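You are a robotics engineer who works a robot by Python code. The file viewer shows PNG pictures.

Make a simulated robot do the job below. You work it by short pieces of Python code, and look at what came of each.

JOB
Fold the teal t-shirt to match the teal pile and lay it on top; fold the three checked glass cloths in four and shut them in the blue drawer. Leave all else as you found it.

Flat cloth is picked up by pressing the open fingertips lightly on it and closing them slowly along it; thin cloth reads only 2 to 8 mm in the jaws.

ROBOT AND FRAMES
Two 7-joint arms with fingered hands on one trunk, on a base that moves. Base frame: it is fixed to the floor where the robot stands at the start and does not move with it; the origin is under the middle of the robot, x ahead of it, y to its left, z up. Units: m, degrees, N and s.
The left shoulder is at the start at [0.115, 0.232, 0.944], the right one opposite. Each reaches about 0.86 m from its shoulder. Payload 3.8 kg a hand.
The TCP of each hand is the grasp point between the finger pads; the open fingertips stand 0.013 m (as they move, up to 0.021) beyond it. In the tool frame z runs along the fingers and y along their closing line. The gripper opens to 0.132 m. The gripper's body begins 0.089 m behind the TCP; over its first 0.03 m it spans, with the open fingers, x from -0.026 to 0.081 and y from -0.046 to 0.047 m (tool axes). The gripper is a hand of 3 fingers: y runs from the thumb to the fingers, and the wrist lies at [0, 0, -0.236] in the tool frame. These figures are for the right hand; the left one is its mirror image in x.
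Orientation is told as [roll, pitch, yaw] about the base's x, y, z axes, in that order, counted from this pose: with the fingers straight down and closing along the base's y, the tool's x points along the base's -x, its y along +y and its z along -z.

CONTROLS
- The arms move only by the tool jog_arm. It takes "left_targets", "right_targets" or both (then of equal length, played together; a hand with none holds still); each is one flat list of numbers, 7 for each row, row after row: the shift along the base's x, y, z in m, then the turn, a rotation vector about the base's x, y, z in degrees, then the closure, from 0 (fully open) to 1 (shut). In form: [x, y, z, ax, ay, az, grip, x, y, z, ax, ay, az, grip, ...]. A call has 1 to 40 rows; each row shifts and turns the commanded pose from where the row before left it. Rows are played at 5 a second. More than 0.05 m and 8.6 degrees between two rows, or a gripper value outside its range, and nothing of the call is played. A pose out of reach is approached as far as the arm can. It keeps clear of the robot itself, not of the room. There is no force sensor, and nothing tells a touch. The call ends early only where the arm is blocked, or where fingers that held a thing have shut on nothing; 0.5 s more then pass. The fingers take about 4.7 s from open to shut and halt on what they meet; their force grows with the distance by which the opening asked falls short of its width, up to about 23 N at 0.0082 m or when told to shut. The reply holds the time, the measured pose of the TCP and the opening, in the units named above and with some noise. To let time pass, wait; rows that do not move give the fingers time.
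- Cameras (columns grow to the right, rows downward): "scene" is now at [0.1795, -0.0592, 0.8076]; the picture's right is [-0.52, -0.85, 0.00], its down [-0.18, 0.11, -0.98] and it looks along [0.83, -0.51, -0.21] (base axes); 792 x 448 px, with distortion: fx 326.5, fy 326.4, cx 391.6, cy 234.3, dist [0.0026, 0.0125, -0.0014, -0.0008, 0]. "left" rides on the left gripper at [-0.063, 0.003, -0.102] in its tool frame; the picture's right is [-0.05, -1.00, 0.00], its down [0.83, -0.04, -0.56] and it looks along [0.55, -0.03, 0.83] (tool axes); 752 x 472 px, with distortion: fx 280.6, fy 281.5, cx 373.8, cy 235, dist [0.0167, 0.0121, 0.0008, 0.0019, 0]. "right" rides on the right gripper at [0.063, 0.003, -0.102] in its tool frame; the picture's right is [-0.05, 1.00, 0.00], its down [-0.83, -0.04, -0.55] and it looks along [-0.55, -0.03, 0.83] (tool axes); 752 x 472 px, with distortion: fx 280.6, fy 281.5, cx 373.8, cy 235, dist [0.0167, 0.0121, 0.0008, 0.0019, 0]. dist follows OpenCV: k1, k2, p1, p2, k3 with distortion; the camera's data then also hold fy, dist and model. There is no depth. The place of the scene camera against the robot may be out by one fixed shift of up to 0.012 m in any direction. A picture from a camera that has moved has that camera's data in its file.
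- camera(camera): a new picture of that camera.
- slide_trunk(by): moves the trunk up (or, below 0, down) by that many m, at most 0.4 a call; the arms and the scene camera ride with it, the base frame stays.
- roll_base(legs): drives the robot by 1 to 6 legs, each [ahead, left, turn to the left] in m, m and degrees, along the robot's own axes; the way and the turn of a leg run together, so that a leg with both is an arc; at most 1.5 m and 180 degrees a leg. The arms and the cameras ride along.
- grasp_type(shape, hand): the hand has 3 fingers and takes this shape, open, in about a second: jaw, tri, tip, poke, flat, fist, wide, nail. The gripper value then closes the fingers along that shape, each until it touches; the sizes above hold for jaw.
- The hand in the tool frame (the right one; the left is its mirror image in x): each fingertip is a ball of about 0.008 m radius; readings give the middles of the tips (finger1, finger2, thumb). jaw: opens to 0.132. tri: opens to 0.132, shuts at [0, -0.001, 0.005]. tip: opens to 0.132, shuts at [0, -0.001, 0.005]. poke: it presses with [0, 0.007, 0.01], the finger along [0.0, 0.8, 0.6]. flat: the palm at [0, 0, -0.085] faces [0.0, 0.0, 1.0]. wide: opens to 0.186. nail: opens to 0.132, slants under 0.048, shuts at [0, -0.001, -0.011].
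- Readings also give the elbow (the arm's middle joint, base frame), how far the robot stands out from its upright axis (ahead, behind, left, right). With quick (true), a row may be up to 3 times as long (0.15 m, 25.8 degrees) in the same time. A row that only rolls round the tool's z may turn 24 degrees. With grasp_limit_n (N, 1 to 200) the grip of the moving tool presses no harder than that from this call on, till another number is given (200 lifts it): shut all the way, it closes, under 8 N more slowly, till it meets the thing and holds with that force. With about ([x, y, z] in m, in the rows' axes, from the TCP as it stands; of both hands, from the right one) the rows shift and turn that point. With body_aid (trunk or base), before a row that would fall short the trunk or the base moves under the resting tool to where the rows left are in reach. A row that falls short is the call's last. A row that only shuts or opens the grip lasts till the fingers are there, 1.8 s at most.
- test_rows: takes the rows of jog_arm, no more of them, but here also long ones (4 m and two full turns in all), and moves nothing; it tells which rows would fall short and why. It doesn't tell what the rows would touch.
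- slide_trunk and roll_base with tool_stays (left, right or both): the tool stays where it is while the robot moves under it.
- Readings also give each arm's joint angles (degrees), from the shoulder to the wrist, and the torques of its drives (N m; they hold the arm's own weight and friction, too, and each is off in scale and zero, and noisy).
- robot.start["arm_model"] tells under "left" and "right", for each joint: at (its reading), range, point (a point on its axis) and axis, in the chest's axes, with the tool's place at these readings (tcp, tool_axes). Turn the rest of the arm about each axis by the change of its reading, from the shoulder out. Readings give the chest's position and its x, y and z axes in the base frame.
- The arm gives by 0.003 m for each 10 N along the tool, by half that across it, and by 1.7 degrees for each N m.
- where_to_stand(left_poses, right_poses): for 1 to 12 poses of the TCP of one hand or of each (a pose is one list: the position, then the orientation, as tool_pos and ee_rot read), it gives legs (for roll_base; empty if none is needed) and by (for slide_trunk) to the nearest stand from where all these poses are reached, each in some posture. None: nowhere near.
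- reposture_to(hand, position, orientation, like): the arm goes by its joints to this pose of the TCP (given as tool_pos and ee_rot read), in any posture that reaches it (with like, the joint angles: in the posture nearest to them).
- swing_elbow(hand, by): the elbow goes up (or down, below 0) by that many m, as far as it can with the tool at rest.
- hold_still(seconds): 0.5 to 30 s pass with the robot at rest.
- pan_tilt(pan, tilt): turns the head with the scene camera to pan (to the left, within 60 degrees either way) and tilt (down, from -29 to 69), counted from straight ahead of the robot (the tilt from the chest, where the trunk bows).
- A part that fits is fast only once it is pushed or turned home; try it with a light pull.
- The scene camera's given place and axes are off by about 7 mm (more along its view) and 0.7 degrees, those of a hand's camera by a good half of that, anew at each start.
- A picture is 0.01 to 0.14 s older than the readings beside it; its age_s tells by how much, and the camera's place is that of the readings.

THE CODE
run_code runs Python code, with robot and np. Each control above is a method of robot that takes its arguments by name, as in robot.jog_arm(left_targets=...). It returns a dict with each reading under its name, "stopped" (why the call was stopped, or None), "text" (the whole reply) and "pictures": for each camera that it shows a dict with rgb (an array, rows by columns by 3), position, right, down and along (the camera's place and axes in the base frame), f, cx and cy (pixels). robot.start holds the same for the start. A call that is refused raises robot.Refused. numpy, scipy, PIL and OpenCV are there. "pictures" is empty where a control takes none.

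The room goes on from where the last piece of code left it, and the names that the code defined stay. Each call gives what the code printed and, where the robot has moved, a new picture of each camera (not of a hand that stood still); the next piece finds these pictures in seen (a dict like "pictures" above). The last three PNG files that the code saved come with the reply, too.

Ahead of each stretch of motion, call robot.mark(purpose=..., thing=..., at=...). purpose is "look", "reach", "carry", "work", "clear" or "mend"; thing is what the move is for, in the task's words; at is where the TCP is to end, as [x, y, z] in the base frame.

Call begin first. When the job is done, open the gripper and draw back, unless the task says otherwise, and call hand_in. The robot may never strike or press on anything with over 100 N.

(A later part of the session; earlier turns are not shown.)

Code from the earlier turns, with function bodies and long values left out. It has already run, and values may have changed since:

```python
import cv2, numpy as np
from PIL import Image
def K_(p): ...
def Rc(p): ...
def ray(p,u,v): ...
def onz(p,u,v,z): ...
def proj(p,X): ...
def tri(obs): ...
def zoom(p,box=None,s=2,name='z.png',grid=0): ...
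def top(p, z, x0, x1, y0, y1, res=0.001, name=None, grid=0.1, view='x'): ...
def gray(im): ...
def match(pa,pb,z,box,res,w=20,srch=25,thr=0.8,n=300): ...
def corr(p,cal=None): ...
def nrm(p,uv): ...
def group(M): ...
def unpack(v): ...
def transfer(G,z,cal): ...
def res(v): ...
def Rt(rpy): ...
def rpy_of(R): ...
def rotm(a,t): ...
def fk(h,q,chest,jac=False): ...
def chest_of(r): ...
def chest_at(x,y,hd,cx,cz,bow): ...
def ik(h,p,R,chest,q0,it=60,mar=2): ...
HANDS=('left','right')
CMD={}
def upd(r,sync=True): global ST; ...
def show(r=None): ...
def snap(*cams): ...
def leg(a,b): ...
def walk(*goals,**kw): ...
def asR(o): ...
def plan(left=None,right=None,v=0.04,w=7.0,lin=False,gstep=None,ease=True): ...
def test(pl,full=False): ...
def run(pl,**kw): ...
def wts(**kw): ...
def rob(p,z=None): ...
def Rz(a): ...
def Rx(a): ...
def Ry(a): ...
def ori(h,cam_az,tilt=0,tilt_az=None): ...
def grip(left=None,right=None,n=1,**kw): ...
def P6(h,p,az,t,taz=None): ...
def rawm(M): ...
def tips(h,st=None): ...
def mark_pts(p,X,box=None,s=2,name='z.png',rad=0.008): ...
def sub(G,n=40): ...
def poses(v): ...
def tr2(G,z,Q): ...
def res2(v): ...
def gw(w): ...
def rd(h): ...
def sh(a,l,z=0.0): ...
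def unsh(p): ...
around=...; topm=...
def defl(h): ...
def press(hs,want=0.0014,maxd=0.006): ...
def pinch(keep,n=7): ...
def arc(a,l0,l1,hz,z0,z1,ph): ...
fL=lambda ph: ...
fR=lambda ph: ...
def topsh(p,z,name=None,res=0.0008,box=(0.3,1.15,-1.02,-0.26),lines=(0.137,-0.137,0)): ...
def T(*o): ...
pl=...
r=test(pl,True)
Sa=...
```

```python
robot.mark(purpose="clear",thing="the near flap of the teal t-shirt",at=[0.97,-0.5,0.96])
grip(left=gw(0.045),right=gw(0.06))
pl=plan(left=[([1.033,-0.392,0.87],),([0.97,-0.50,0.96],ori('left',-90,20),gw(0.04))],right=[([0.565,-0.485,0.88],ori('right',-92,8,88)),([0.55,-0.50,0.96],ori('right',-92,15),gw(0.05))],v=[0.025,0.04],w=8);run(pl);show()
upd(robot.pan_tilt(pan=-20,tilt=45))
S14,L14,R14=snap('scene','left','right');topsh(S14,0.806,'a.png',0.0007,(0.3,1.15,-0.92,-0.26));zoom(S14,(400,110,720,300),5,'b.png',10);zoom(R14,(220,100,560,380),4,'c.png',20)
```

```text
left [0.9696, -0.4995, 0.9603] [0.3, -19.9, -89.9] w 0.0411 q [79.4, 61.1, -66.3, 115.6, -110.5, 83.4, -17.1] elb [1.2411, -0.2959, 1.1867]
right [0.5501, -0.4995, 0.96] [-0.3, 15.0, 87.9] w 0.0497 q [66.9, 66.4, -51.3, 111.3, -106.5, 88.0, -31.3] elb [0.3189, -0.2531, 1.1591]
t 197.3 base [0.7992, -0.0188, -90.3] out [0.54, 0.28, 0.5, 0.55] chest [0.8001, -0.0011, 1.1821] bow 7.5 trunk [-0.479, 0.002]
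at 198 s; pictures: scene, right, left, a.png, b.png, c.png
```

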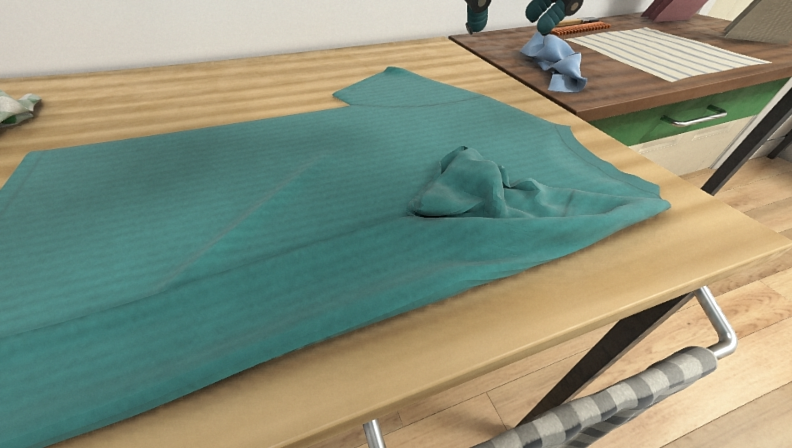

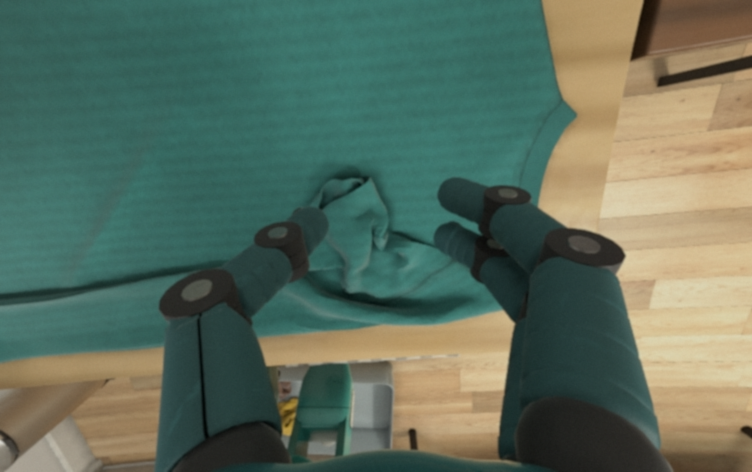

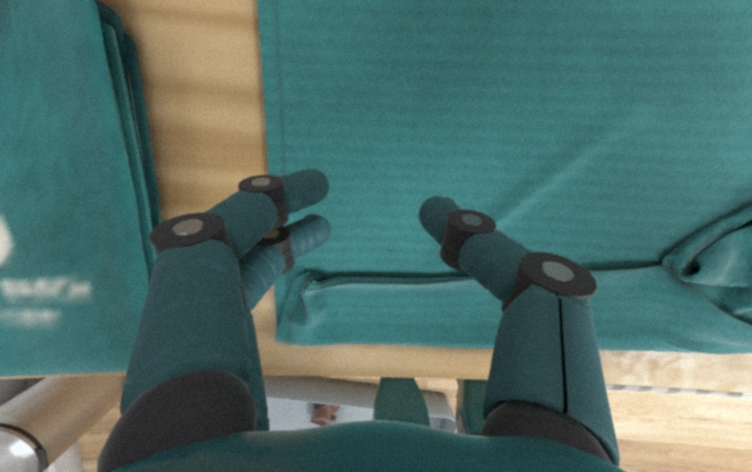

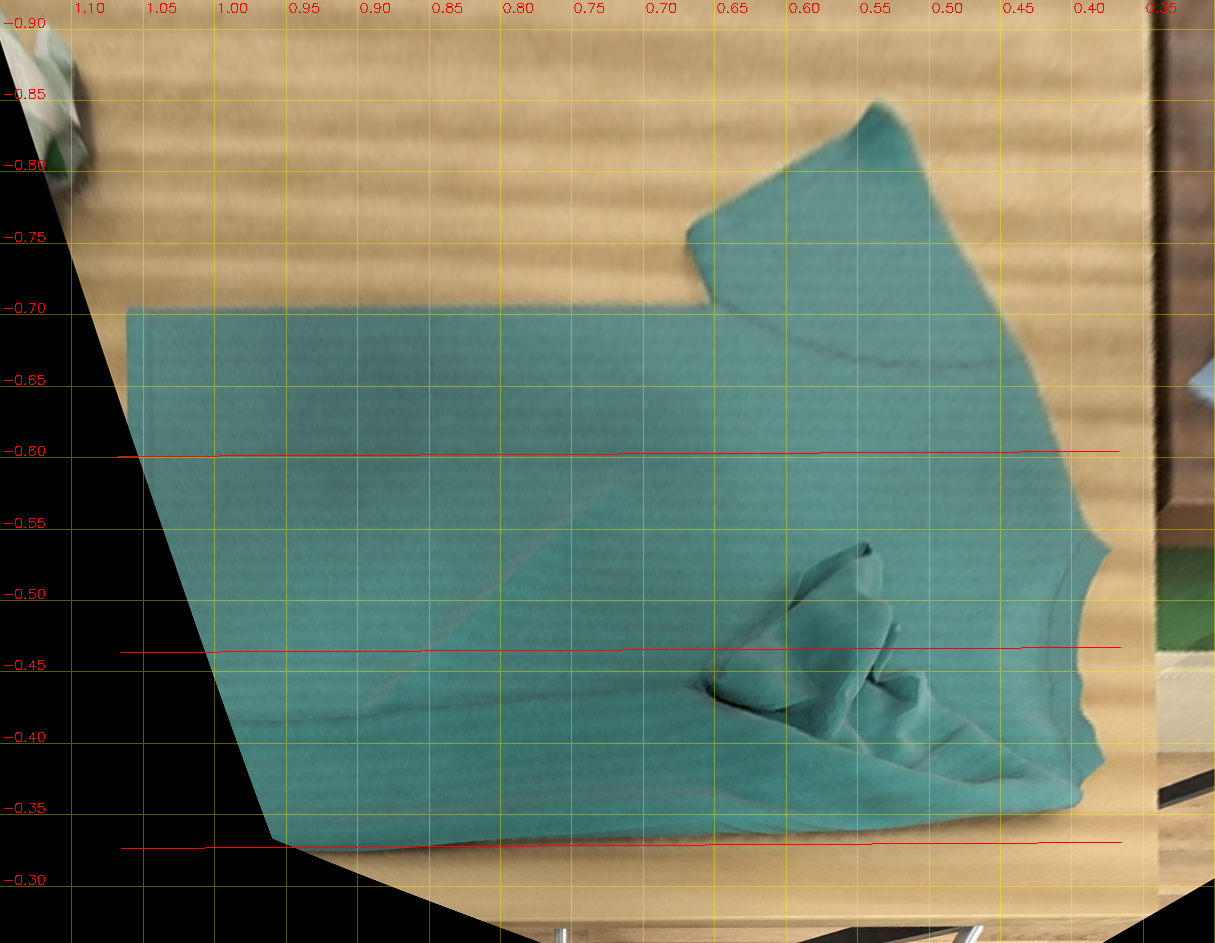

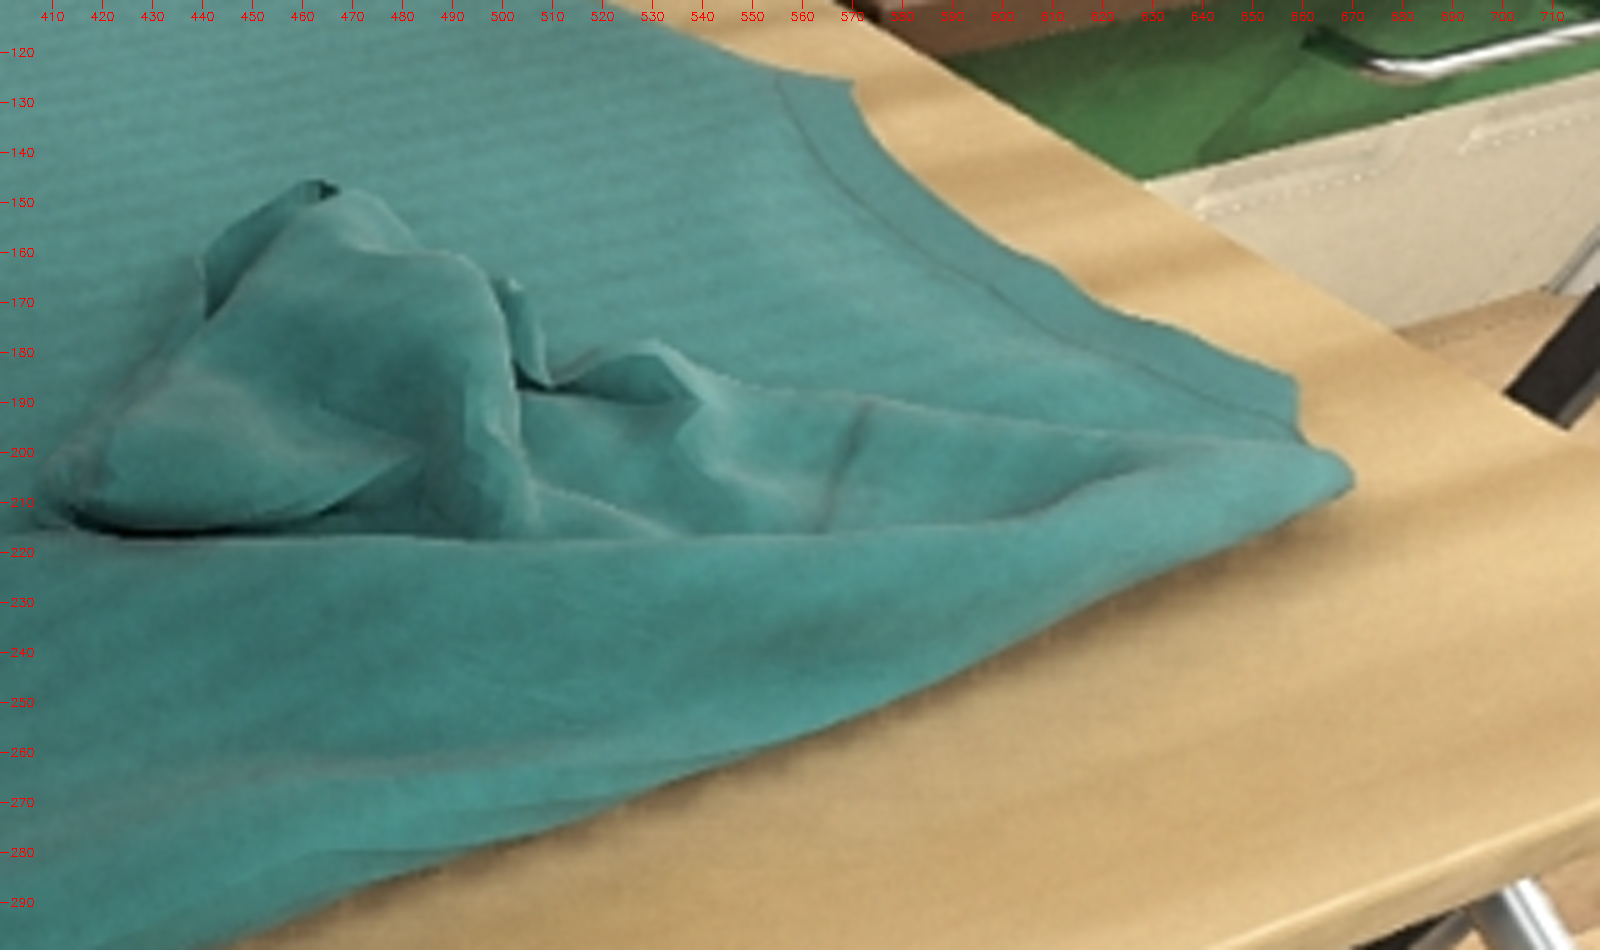

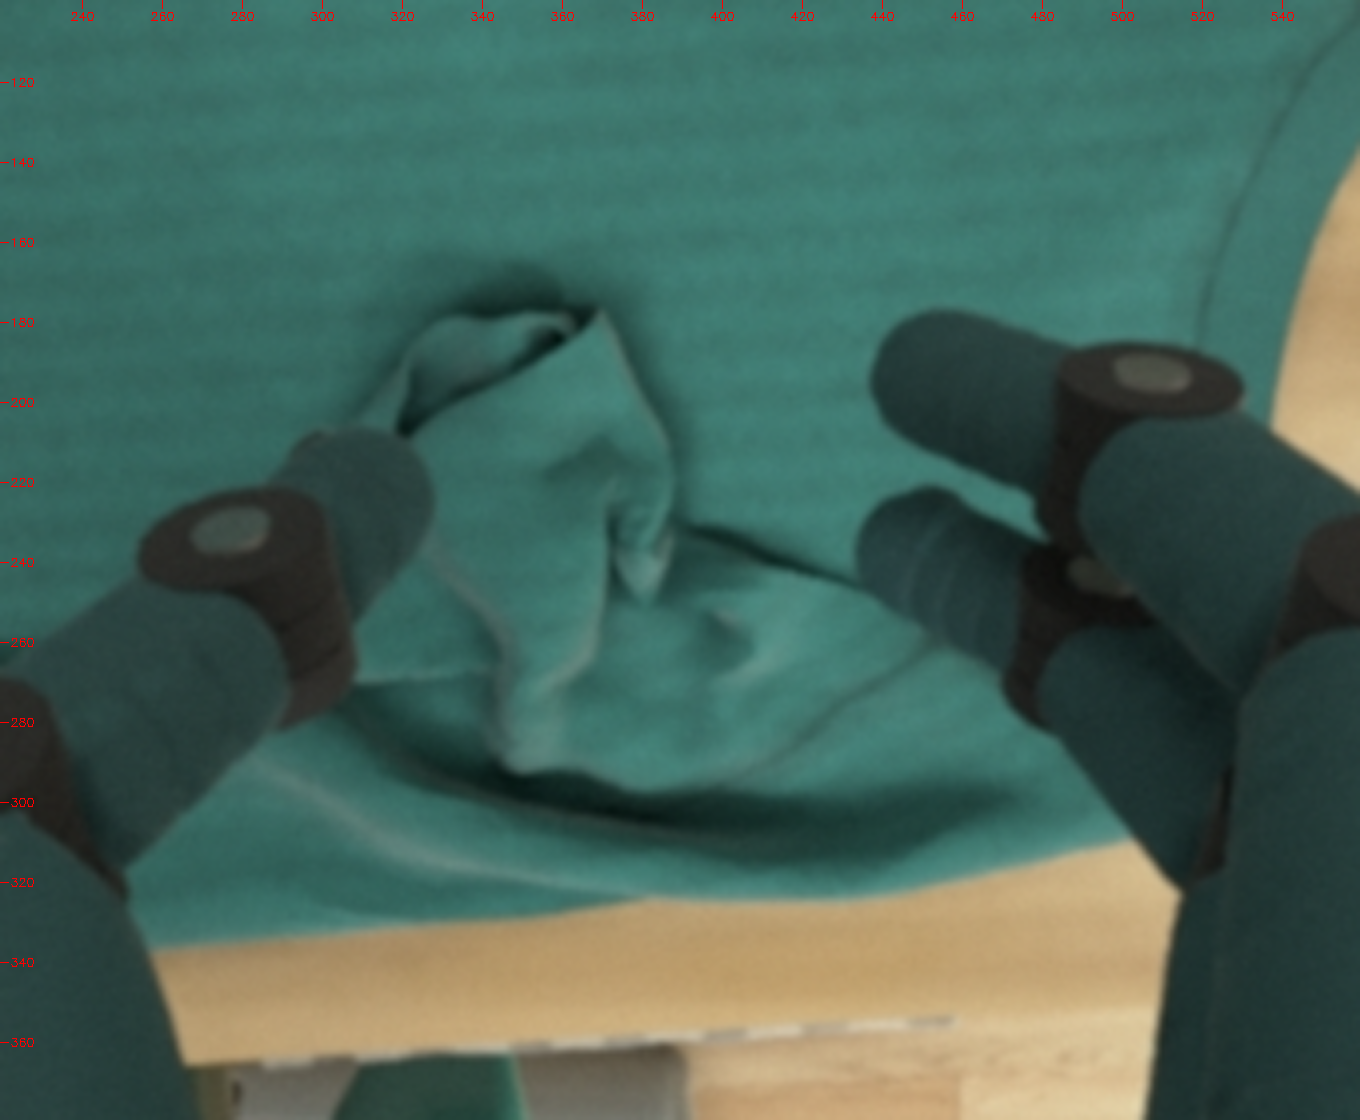

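```python
tp=T((S14,466,147),(R14,369,177))
pL=np.array([0.566,-0.50,0.875])
robot.mark(purpose="mend",thing="the rumpled near sleeve of the teal t-shirt",at=[0.566,-0.50,0.825])
pl=plan(right=[([0.51,-0.40,0.90],ori('right',-90,4),gw(0.075)),([0.50,-0.352,0.85],ori('right',-90,0),gw(0.085)),([0.50,-0.352,0.818],None,gw(0.085))],left=[([0.80,-0.50,0.95],ori('left',-115,28),gw(0.045)),([0.66,-0.49,0.92],ori('left',-130,32)),(pL,ori('left',-135,32))],v=[0.04,0.035,0.02]);r=test(pl,True)
if 'every row' in r['text']:
    run(pl);show();rd('right')
    Sa,La,Ra=snap('scene','left','right');topm(La,0.825,around(pL,0.12),0.0003,tips('left'),'a.png')
```

```text
[ 0.5607 -0.5047  0.827 ] sh [ 0.1945 -0.0388] [[1.3, 0.1], [-1.5, -0.8]]
15 rows; every row is in reach
left fingertips at the last pose, as now bent (base frame): [[0.577, -0.53, 0.877], [0.592, -0.515, 0.864], [0.544, -0.481, 0.872]]
right fingertips at the last pose, as now bent (base frame): [[0.467, -0.364, 0.813], [0.467, -0.34, 0.813], [0.534, -0.352, 0.813]]
left [0.5653, -0.5002, 0.8753] [0.1, -32.1, -134.9] w 0.045 q [86.6, 4.2, -76.8, 69.4, -125.2, 59.3, -45.1] elb [0.942, -0.3441, 1.114]
right [0.4997, -0.3525, 0.8185] [0.2, 0.2, 90.1] w 0.0831 q [45.3, 75.5, -56.4, 123.2, -108.9, 78.2, -32.6] elb [0.2719, -0.1731, 1.1249]
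t 201.9 base [0.7992, -0.0188, -90.3] out [0.53, 0.28, 0.32, 0.59] chest [0.8002, -0.0008, 1.1822] bow 7.5 trunk [-0.479, 0.002]
right cmd [ 0.5   -0.352  0.818] meas [0.4997, -0.3525, 0.8185] [0.2, 0.2, 90.1] w 0.0831 tq [10.28, 7.88, 4.35, 2.38, -0.18, 0.01, 0.13] tips [[0.0124, 0.0502, 0.0053], [-0.012, 0.05, 0.0046], [0.0, -0.0514, 0.0046]]
at 202 s; pictures: scene, right, left, a.png
```

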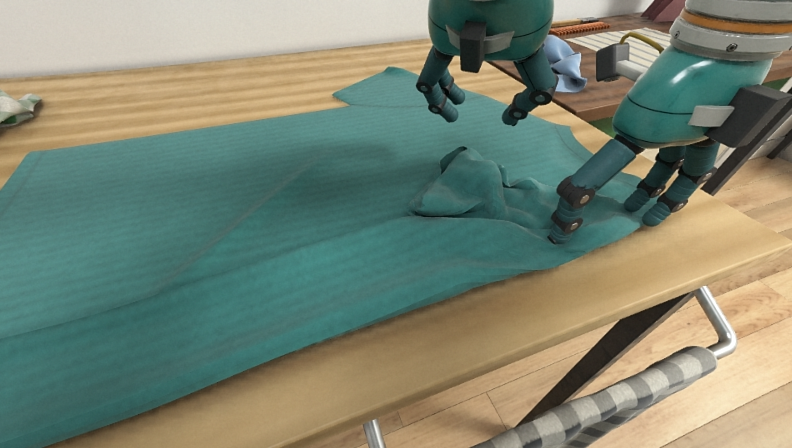

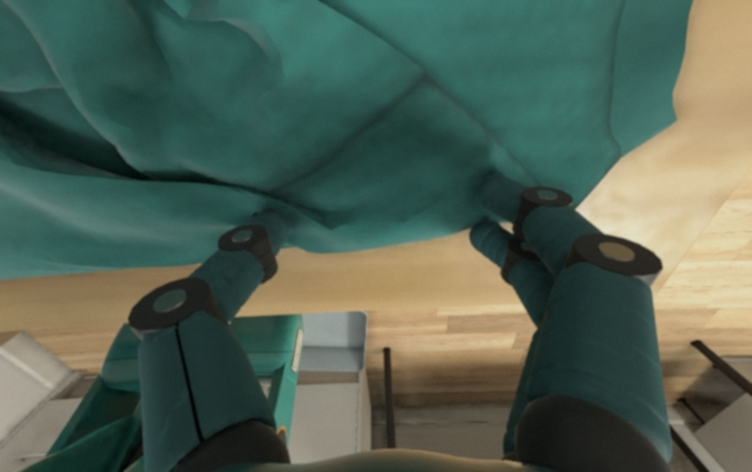

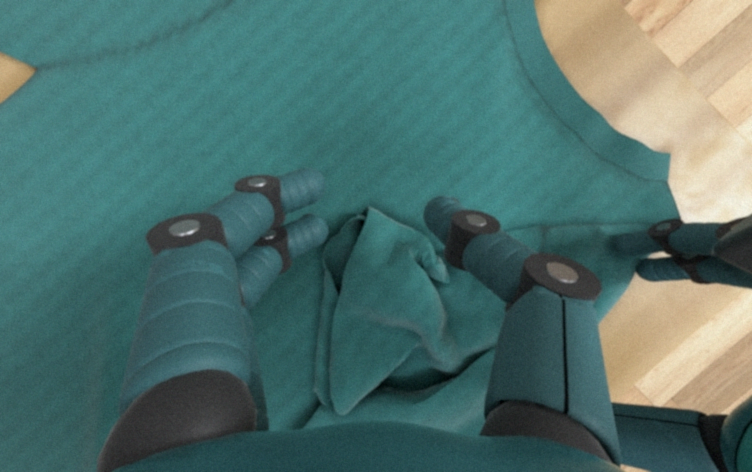

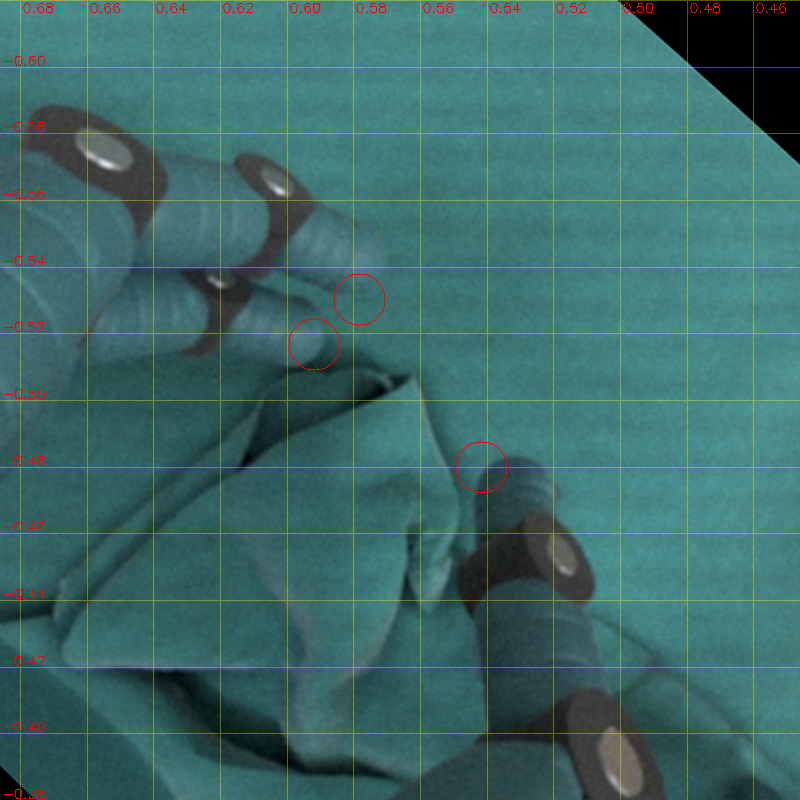

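```python
run(plan(left=[([0.572,-0.495,0.825],)],right=[([0.50,-0.352,0.816],)],v=0.015));print(defl('right'),defl('left'))
grip(left=1.0,n=3);rd('left')
pl=plan(left=[([0.565,-0.515,0.842],),([0.555,-0.545,0.84],ori('left',-135,36)),([0.548,-0.568,0.828],ori('left',-135,38))],v=0.012);r=test(pl,True)
if 'every row' in r['text']:
    run(pl);rd('left')
    Sa,La,Ra=snap('scene','left','right');zoom(Sa,(380,90,720,300),4,'b.png',10)
```

```text
0.0019000000000000128 -0.00039999999999995595
left cmd [ 0.572 -0.495  0.825] meas [0.5721, -0.4954, 0.8253] [0.1, -32.1, -134.8] w 0.0104 tq [11.94, 1.18, 6.45, 0.81, -0.25, -0.35, 0.07] tips [[-0.0119, 0.0029, 0.0009], [0.0129, 0.0097, 0.003], [0.0004, -0.003, -0.0014]]
9 rows; every row is in reach
left fingertips at the last pose, as now bent (base frame): [[0.543, -0.577, 0.835], [0.56, -0.57, 0.818], [0.546, -0.566, 0.829]]
left cmd [ 0.548 -0.568  0.828] meas [0.5478, -0.5673, 0.8282] [-0.1, -38.1, -135.0] w 0.0049 tq [13.44, 4.41, 4.76, -0.52, -0.72, -0.91, -0.02] tips [[-0.012, 0.0021, 0.0021], [0.012, 0.01, 0.004], [0.0, -0.003, -0.0008]]
at 207 s; pictures: scene, left, b.png
```

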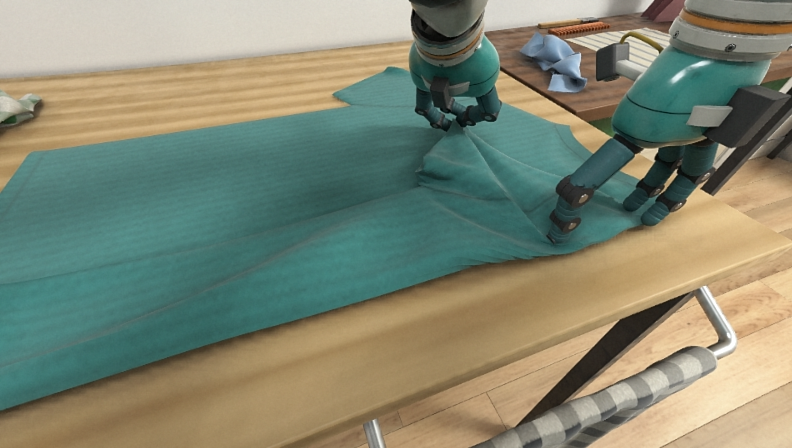

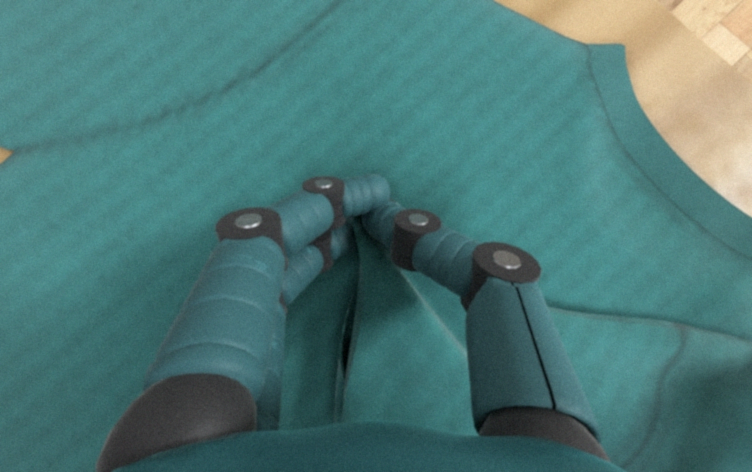

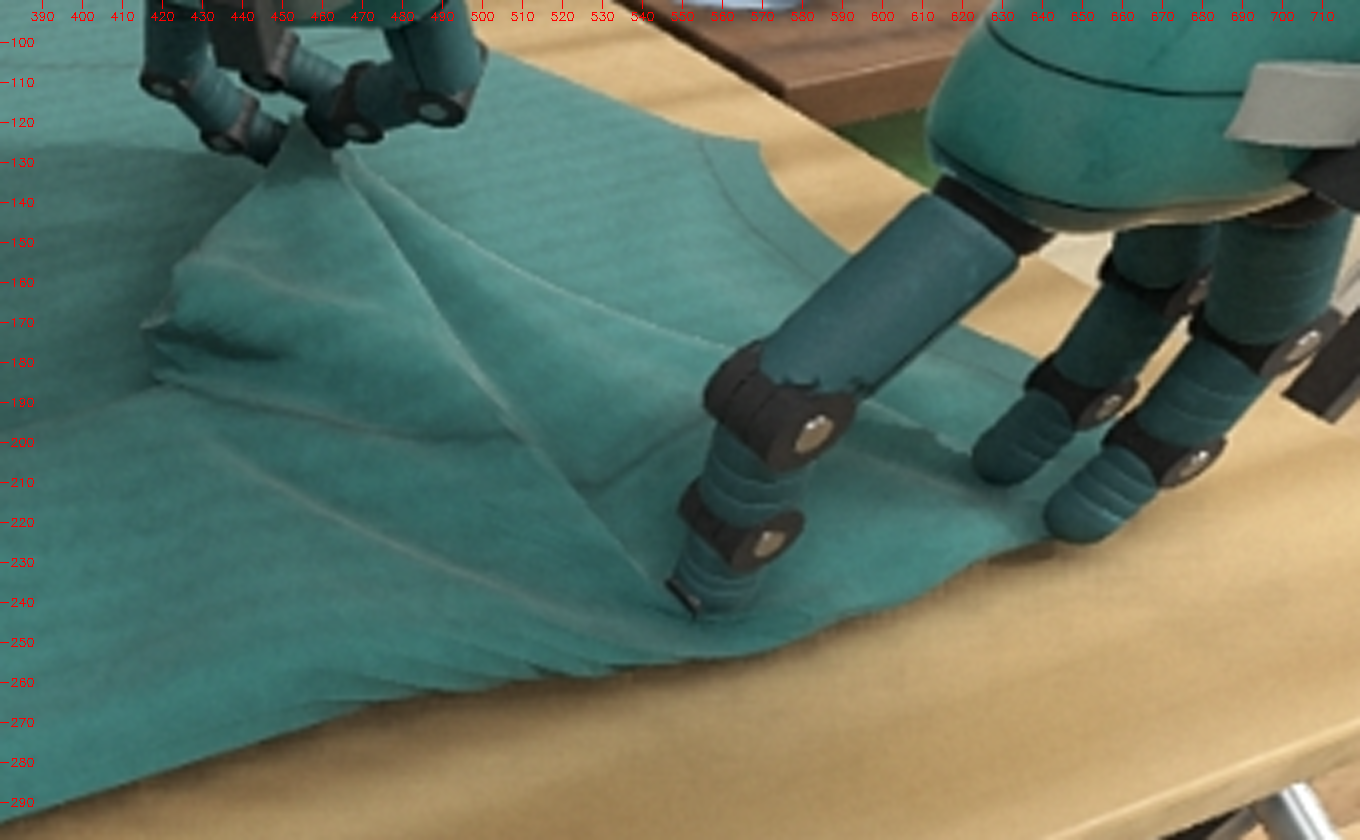

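```python
robot.mark(purpose="clear",thing="the near sleeve of the teal t-shirt",at=[0.95,-0.6,0.96])
run(plan(left=[([0.556,-0.556,0.826],)],v=0.012))
grip(left=gw(0.04))
pl=plan(left=[([0.562,-0.553,0.87],),([0.75,-0.55,0.95],ori('left',-115,28)),([0.98,-0.60,0.96],ori('left',-90,20),gw(0.037))],right=[([0.50,-0.352,0.86],),([0.50,-0.42,0.94],ori('right',-90,10),gw(0.06)),([0.56,-0.64,0.96],ori('right',-90,25),gw(0.04))],v=[0.025,0.04,0.04],w=8);r=test(pl,True);run(pl);show()
upd(robot.pan_tilt(pan=-5,tilt=42))
S15,L15,R15=snap('scene','left','right');topsh(S15,0.805,'a.png',0.0007,(0.3,1.15,-0.92,-0.26))
```

```text
14 rows; every row is in reach
left fingertips at the last pose, as now bent (base frame): [[1.007, -0.613, 0.958], [1.008, -0.59, 0.951], [0.951, -0.602, 0.956]]
right fingertips at the last pose, as now bent (base frame): [[0.51, -0.653, 0.96], [0.51, -0.632, 0.95], [0.611, -0.642, 0.956]]
left [0.9802, -0.6002, 0.9599] [-0.1, -20.0, -89.9] w 0.0367 q [82.6, 53.8, -67.8, 90.7, -108.0, 78.0, -33.9] elb [1.2048, -0.322, 1.1852]
right [0.5596, -0.6411, 0.9601] [0.2, 25.2, 90.1] w 0.039 q [72.8, 52.6, -53.2, 83.9, -117.5, 78.7, -46.4] elb [0.38, -0.304, 1.1431]
t 212.7 base [0.7992, -0.0188, -90.3] out [0.66, 0.28, 0.47, 0.49] chest [0.7999, -0.0009, 1.1821] bow 7.5 trunk [-0.479, 0.002]
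at 214 s; pictures: scene, right, left, a.png
```

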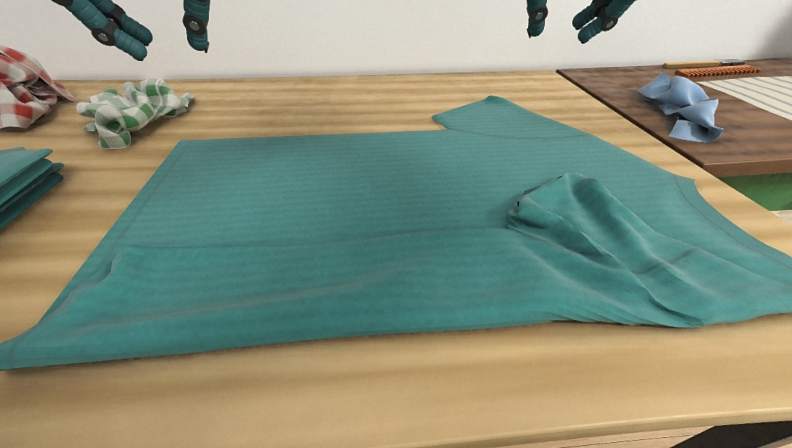

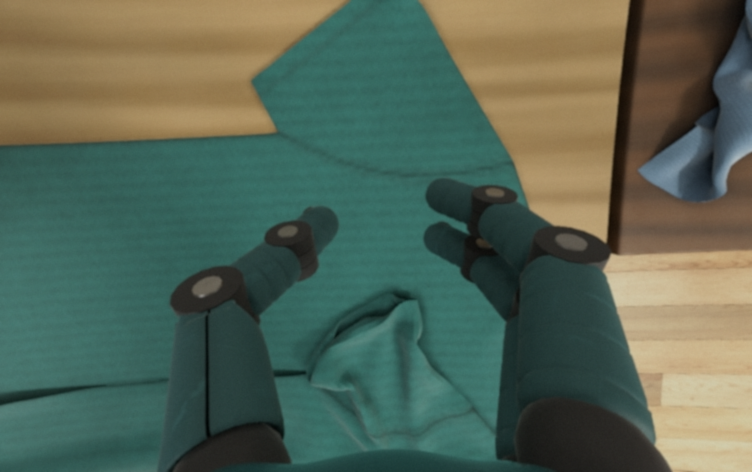

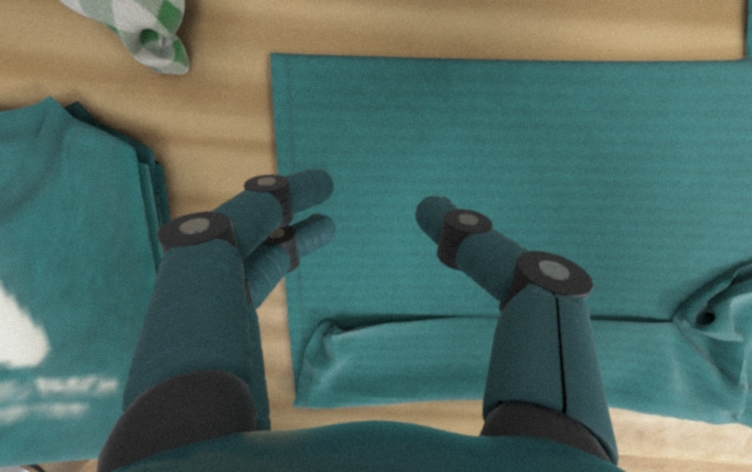

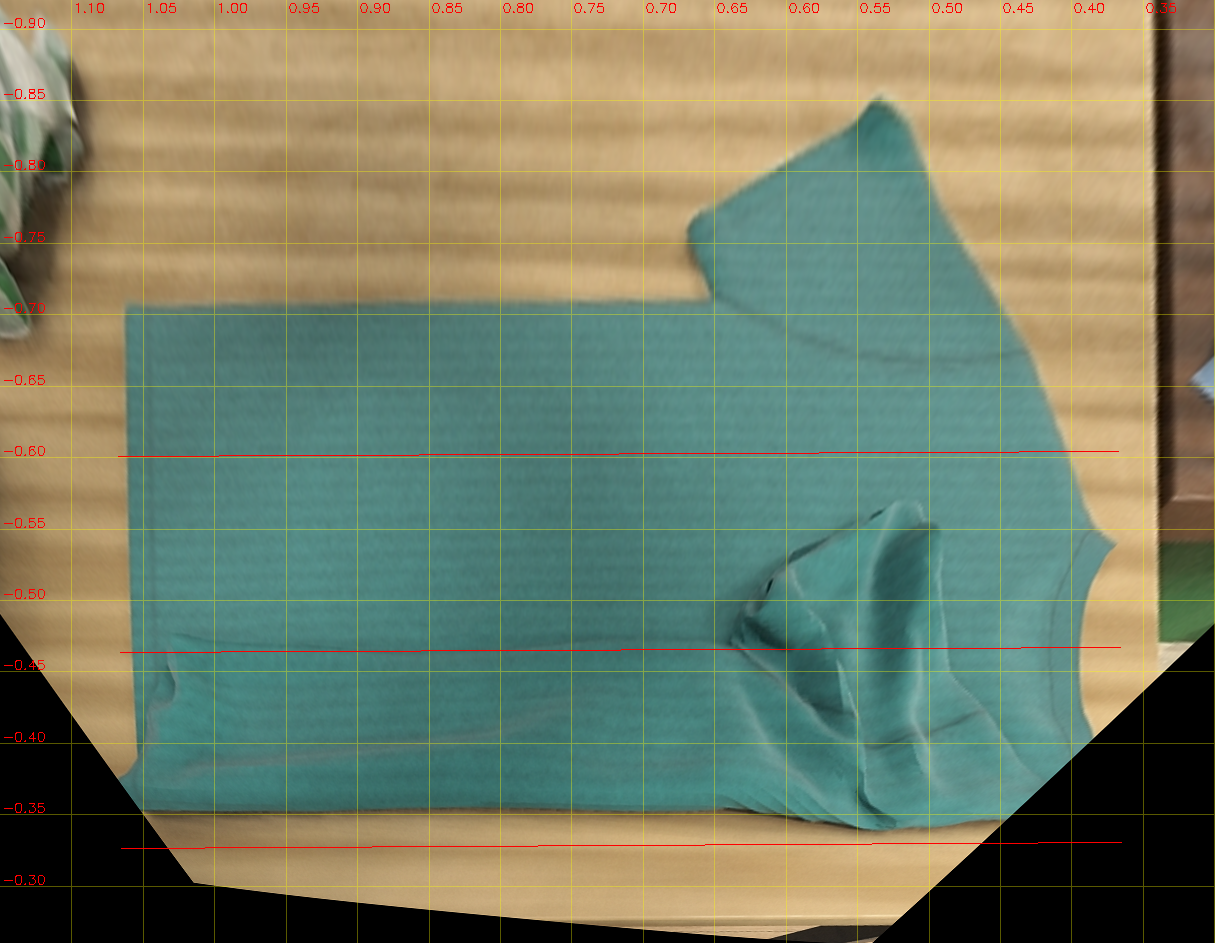

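```python
robot.mark(purpose="reach",thing="the far side of the teal t-shirt, at hem and sleeve",at=[0.54,-0.812,0.82])
walk((0.79,-0.11,-90));show()
pL=np.array([1.028,-0.688,0.85]);pR=np.array([0.541,-0.81,0.86])
pl=plan(left=[(pL+[0,0,0.04],ori('left',-90,5)),(pL,ori('left',-90,0),gw(0.037))],right=[(pR+[0,0.01,0.04],ori('right',-90,26)),(pR,ori('right',-90,26),gw(0.04))],v=0.025);r=test(pl,True)
if 'every row' in r['text']:
    run(pl)
    Sa,La,Ra=snap('scene','left','right')
    Image.fromarray(np.hstack([topm(La,0.804,around(pL),0.0003,tips('left'))[:600,:600],topm(Ra,0.806,around(pR),0.0003,tips('right'))[:600,:600]])).save('a.png')
```

```text
left [0.9733, -0.6895, 0.9609] [-0.1, -20.1, -89.7] w 0.0367 q [82.7, 53.7, -67.8, 90.7, -108.0, 78.0, -33.9] elb [1.1969, -0.4098, 1.1851]
right [0.5535, -0.7317, 0.9602] [0.2, 25.3, 90.4] w 0.0393 q [72.6, 52.7, -53.2, 84.3, -117.6, 78.7, -46.2] elb [0.371, -0.3972, 1.1431]
t 215.6 base [0.7946, -0.1099, -90.1] out [0.65, 0.28, 0.47, 0.49] chest [0.7897, -0.0911, 1.1822] bow 7.5 trunk [-0.48, 0.002]
7 rows; every row is in reach
left fingertips at the last pose, as now bent (base frame): [[1.055, -0.701, 0.845], [1.054, -0.677, 0.845], [1.0, -0.689, 0.846]]
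right fingertips at the last pose, as now bent (base frame): [[0.513, -0.824, 0.86], [0.513, -0.802, 0.85], [0.57, -0.813, 0.856]]
at 217 s; pictures: scene, right, left, a.png
```

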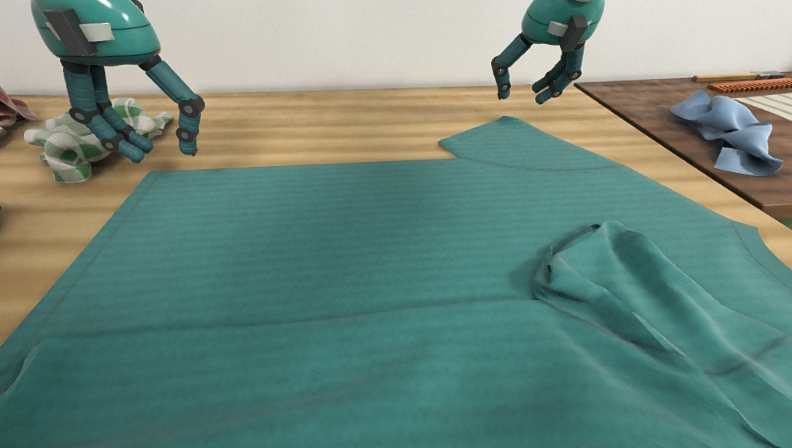

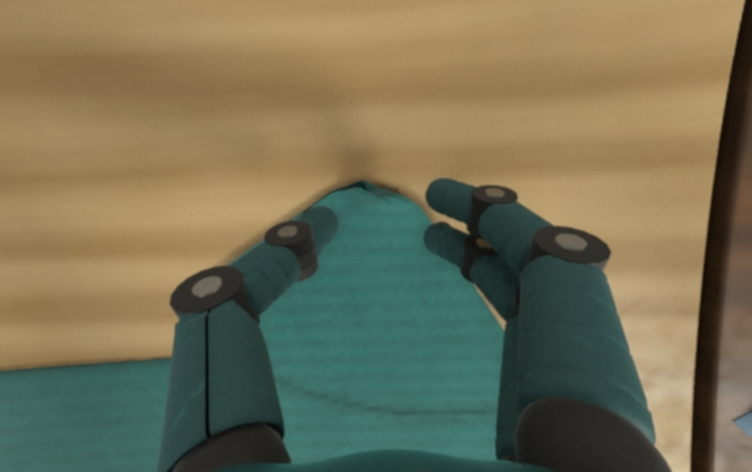

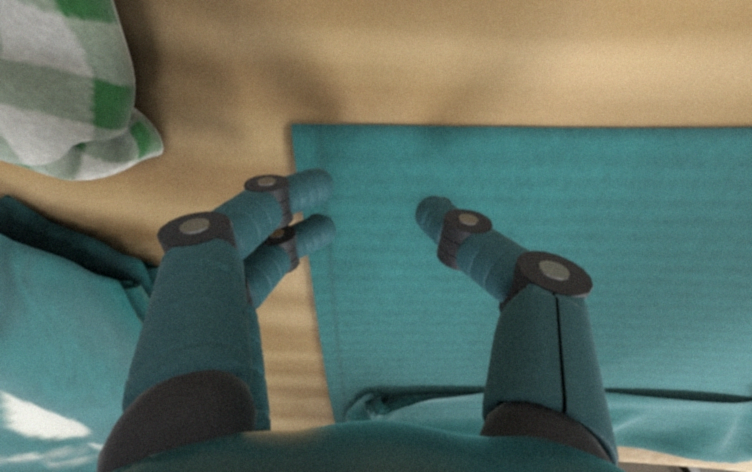

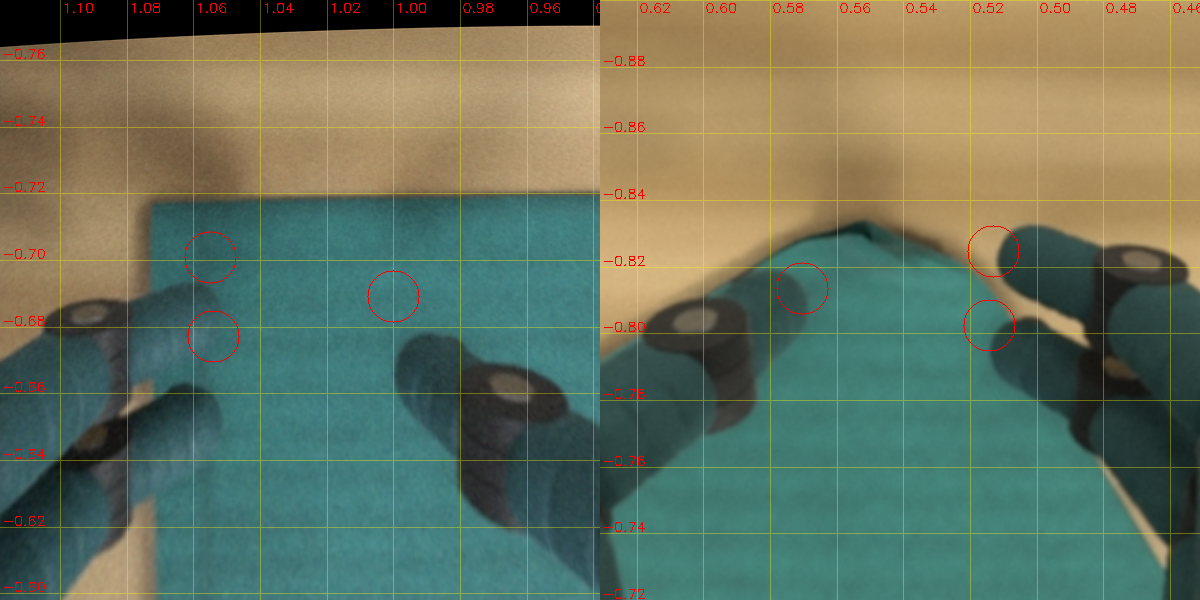

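```python
pL=np.array([1.038,-0.699,0.8135]);pR=np.array([0.549,-0.817,0.8205])
pl=plan(left=[(pL+[0,0,0.012],),(pL,)],right=[(pR+[0,0,0.014],ori('right',-90,24)),(pR,)],v=0.012);r=test(pl,True);run(pl)
press(HANDS,want=0.0012)
pinch(dict(left='thumb',right=None),n=8)
La,Ra=snap('left','right')
Image.fromarray(np.hstack([cv2.resize(La['rgb'][60:340,220:540],None,fx=2.5,fy=2.5),cv2.resize(Ra['rgb'][60:340,220:540],None,fx=2.5,fy=2.5)])).save('a.png')
```

```text
5 rows; every row is in reach
left fingertips at the last pose, as now bent (base frame): [[1.065, -0.712, 0.808], [1.064, -0.688, 0.808], [1.01, -0.7, 0.809]]
right fingertips at the last pose, as now bent (base frame): [[0.521, -0.831, 0.821], [0.521, -0.809, 0.811], [0.578, -0.819, 0.817]]
defl {'left': (np.float64(0.8135), np.float64(0.0005)), 'right': (np.float64(0.8205), np.float64(-0.0001))}
defl {'left': (np.float64(0.811), np.float64(0.0025)), 'right': (np.float64(0.818), np.float64(0.0012))}
left cmd [ 1.0213 -0.699   0.811 ] meas [1.0212, -0.6996, 0.8117] [0.0, 0.0, -90.1] w 0.0029 tq [12.27, 4.45, 5.1, 0.15, 0.25, -0.04, 0.0] tips [[-0.0118, 0.0022, 0.0015], [0.0111, 0.0068, 0.0029], [0.0011, -0.002, 0.0002]]
right cmd [ 0.549 -0.817  0.818] meas [0.5486, -0.8178, 0.8188] [-0.1, 24.0, 89.9] w 0.0 tq [21.12, 5.16, 2.69, 2.34, -0.13, -0.32, 0.13] tips [[0.0112, 0.005, 0.0063], [-0.0123, 0.0037, 0.005], [0.0003, -0.0033, 0.0037]]
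at 222 s; pictures: scene, right, left, a.png
```

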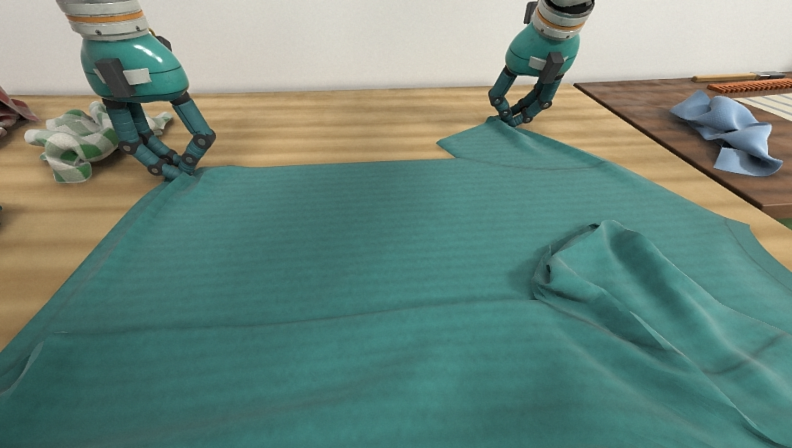

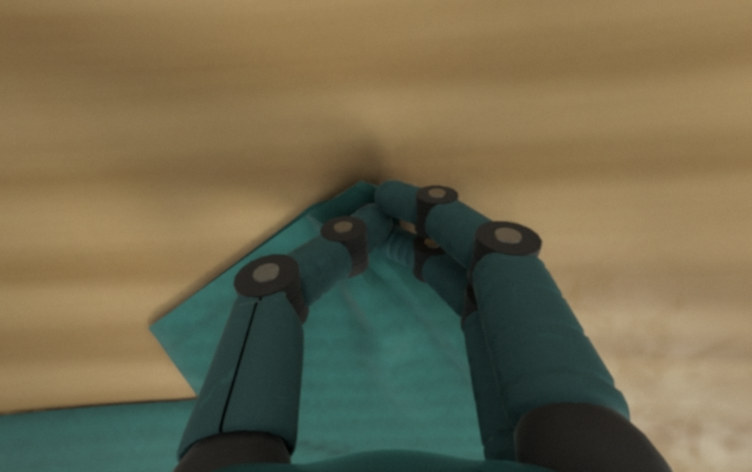

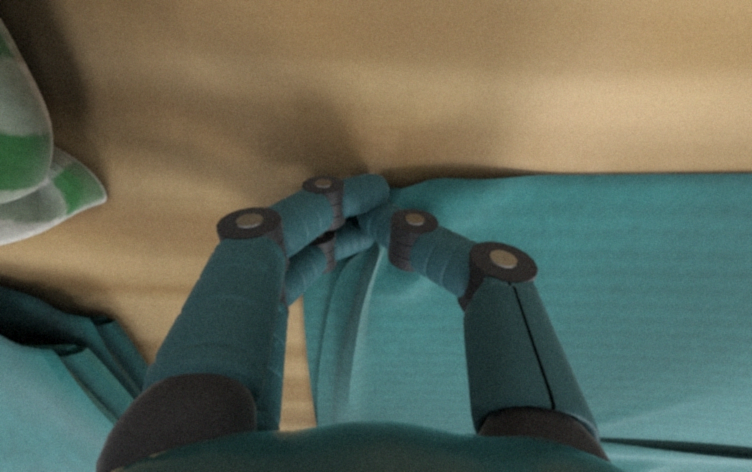

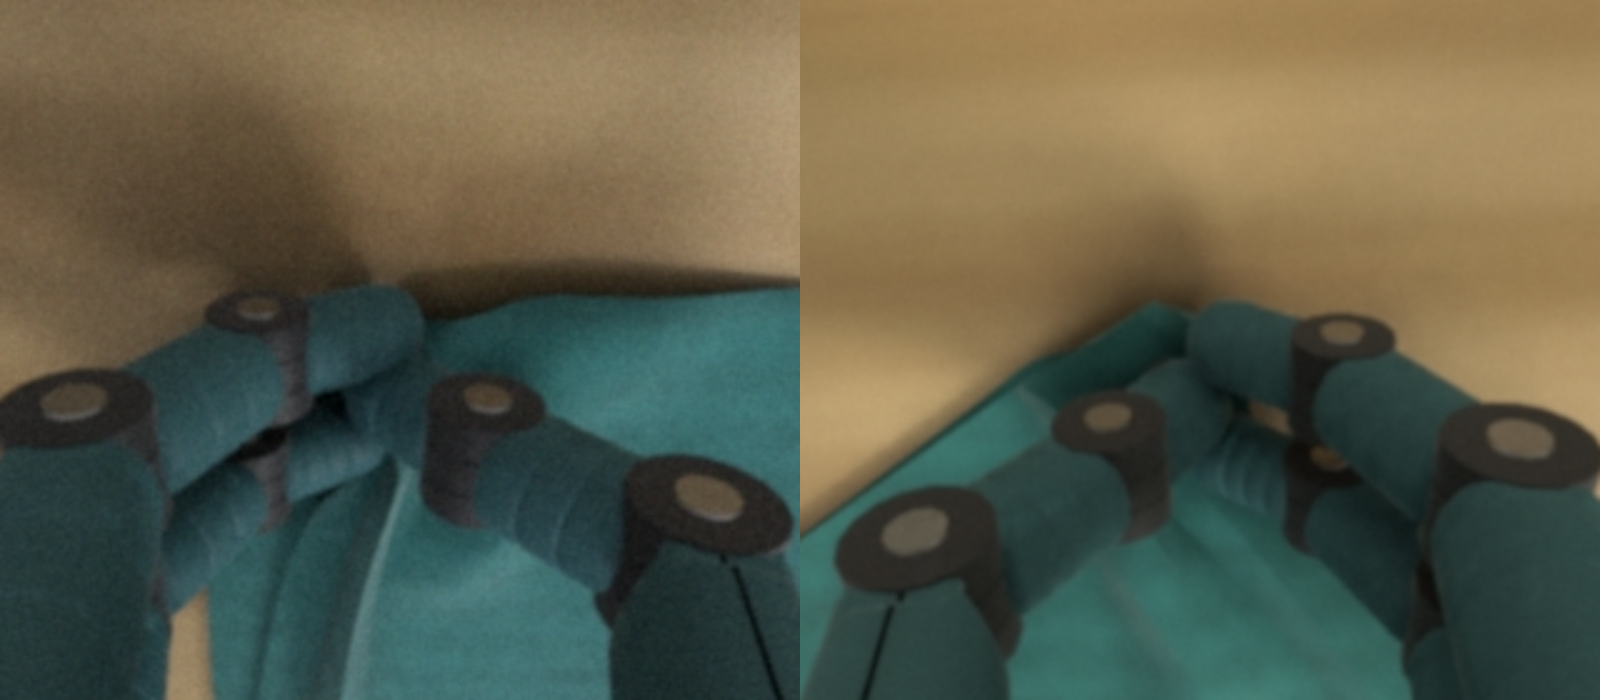

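```python
run(plan(left=[(CMD['left'][0]+[0,0.003,0.02],)],right=[(CMD['right'][0]+[0,0.003,0.022],)],v=0.012));rd('left');rd('right')
La,Ra=snap('left','right')
Image.fromarray(np.hstack([cv2.resize(La['rgb'][100:380,220:540],None,fx=2.5,fy=2.5),cv2.resize(Ra['rgb'][100:380,220:540],None,fx=2.5,fy=2.5)])).save('a.png')
```

```text
STOPPED: stopped in row 2 (right hand): the held thing left the tool; the commanded pose is now the measured one
OFF [] clock: 222.6
left_tool_pos: [1.021, -0.6971, 0.8307]
left_ee_rot: [-0.1, 0.0, -90.1]
left_grip_width: 0.002
left_shape: jaw
left_fingertips: [[-0.0118, 0.0022, 0.0015], [0.0116, 0.0058, 0.0046], [0.0011, -0.002, 0.0002]]
left_joint angles: [77.0, 40.4, -71.0, 55.4, -96.4, 79.2, -60.0]
left_joint torques: [13.77, 6.91, 5.93, 0.33, 0.15, 0.13, -0.02]
left_elbow: [1.142, -0.429, 1.1258]
right_tool_pos: [0.5484, -0.8149, 0.8393]
right_ee_rot: [0.0, 23.9, 89.9]
right_grip_width: 0.0
right_shape: jaw
right_fingertips: [[0.0114, 0.0019, 0.0058], [-0.0124, 0.0017, 0.0044], [-0.0001, -0.0001, 0.0031]]
right_joint angles: [74.2, 32.4, -57.4, 40.8, -117.3, 60.6, -66.4]
right_joint torques: [22.85, 5.38, 3.65, 2.27, -0.2, -0.45, 0.11]
right_elbow: [0.472, -0.434, 1.1009]
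left joints allow a turn about the tool's z of: [110.0, -230.0]
right joints allow a turn about the tool's z of: [250.0, -100.0]
trunk travel left (down, up): [-0.48, 0.002]
robot x, y, heading: [0.7946, -0.1101, -90.1]
stands out: [0.74, 0.28, 0.42, 0.39]
chest position: [0.79, -0.0919, 1.1821]
chest axes: [[-0.0013, -0.9914, -0.1308], [1.0, -0.0013, 0.0], [-0.0002, -0.1308, 0.9914]]
head pan, tilt: [-5.1, 42.0]
stopped in row 2 (right hand): the held thing left the tool; the commanded pose is now the measured one
STOPPED: stopped in row 2 (right hand): the held thing left the tool; the commanded pose is now the measured one
left cmd [ 1.021  -0.6971  0.8307] meas [1.021, -0.6971, 0.8307] [-0.1, 0.0, -90.1] w 0.002 tq [13.77, 6.91, 5.93, 0.33, 0.15, 0.13, -0.02] tips [[-0.0118, 0.0022, 0.0015], [0.0116, 0.0058, 0.0046], [0.0011, -0.002, 0.0002]]
right cmd [ 0.5484 -0.8149  0.8393] meas [0.5484, -0.8149, 0.8393] [0.0, 23.9, 89.9] w 0.0 tq [22.85, 5.38, 3.65, 2.27, -0.2, -0.45, 0.11] tips [[0.0114, 0.0019, 0.0058], [-0.0124, 0.0017, 0.0044], [-0.0001, -0.0001, 0.0031]]
at 223 s; pictures: scene, right, left, a.png
```

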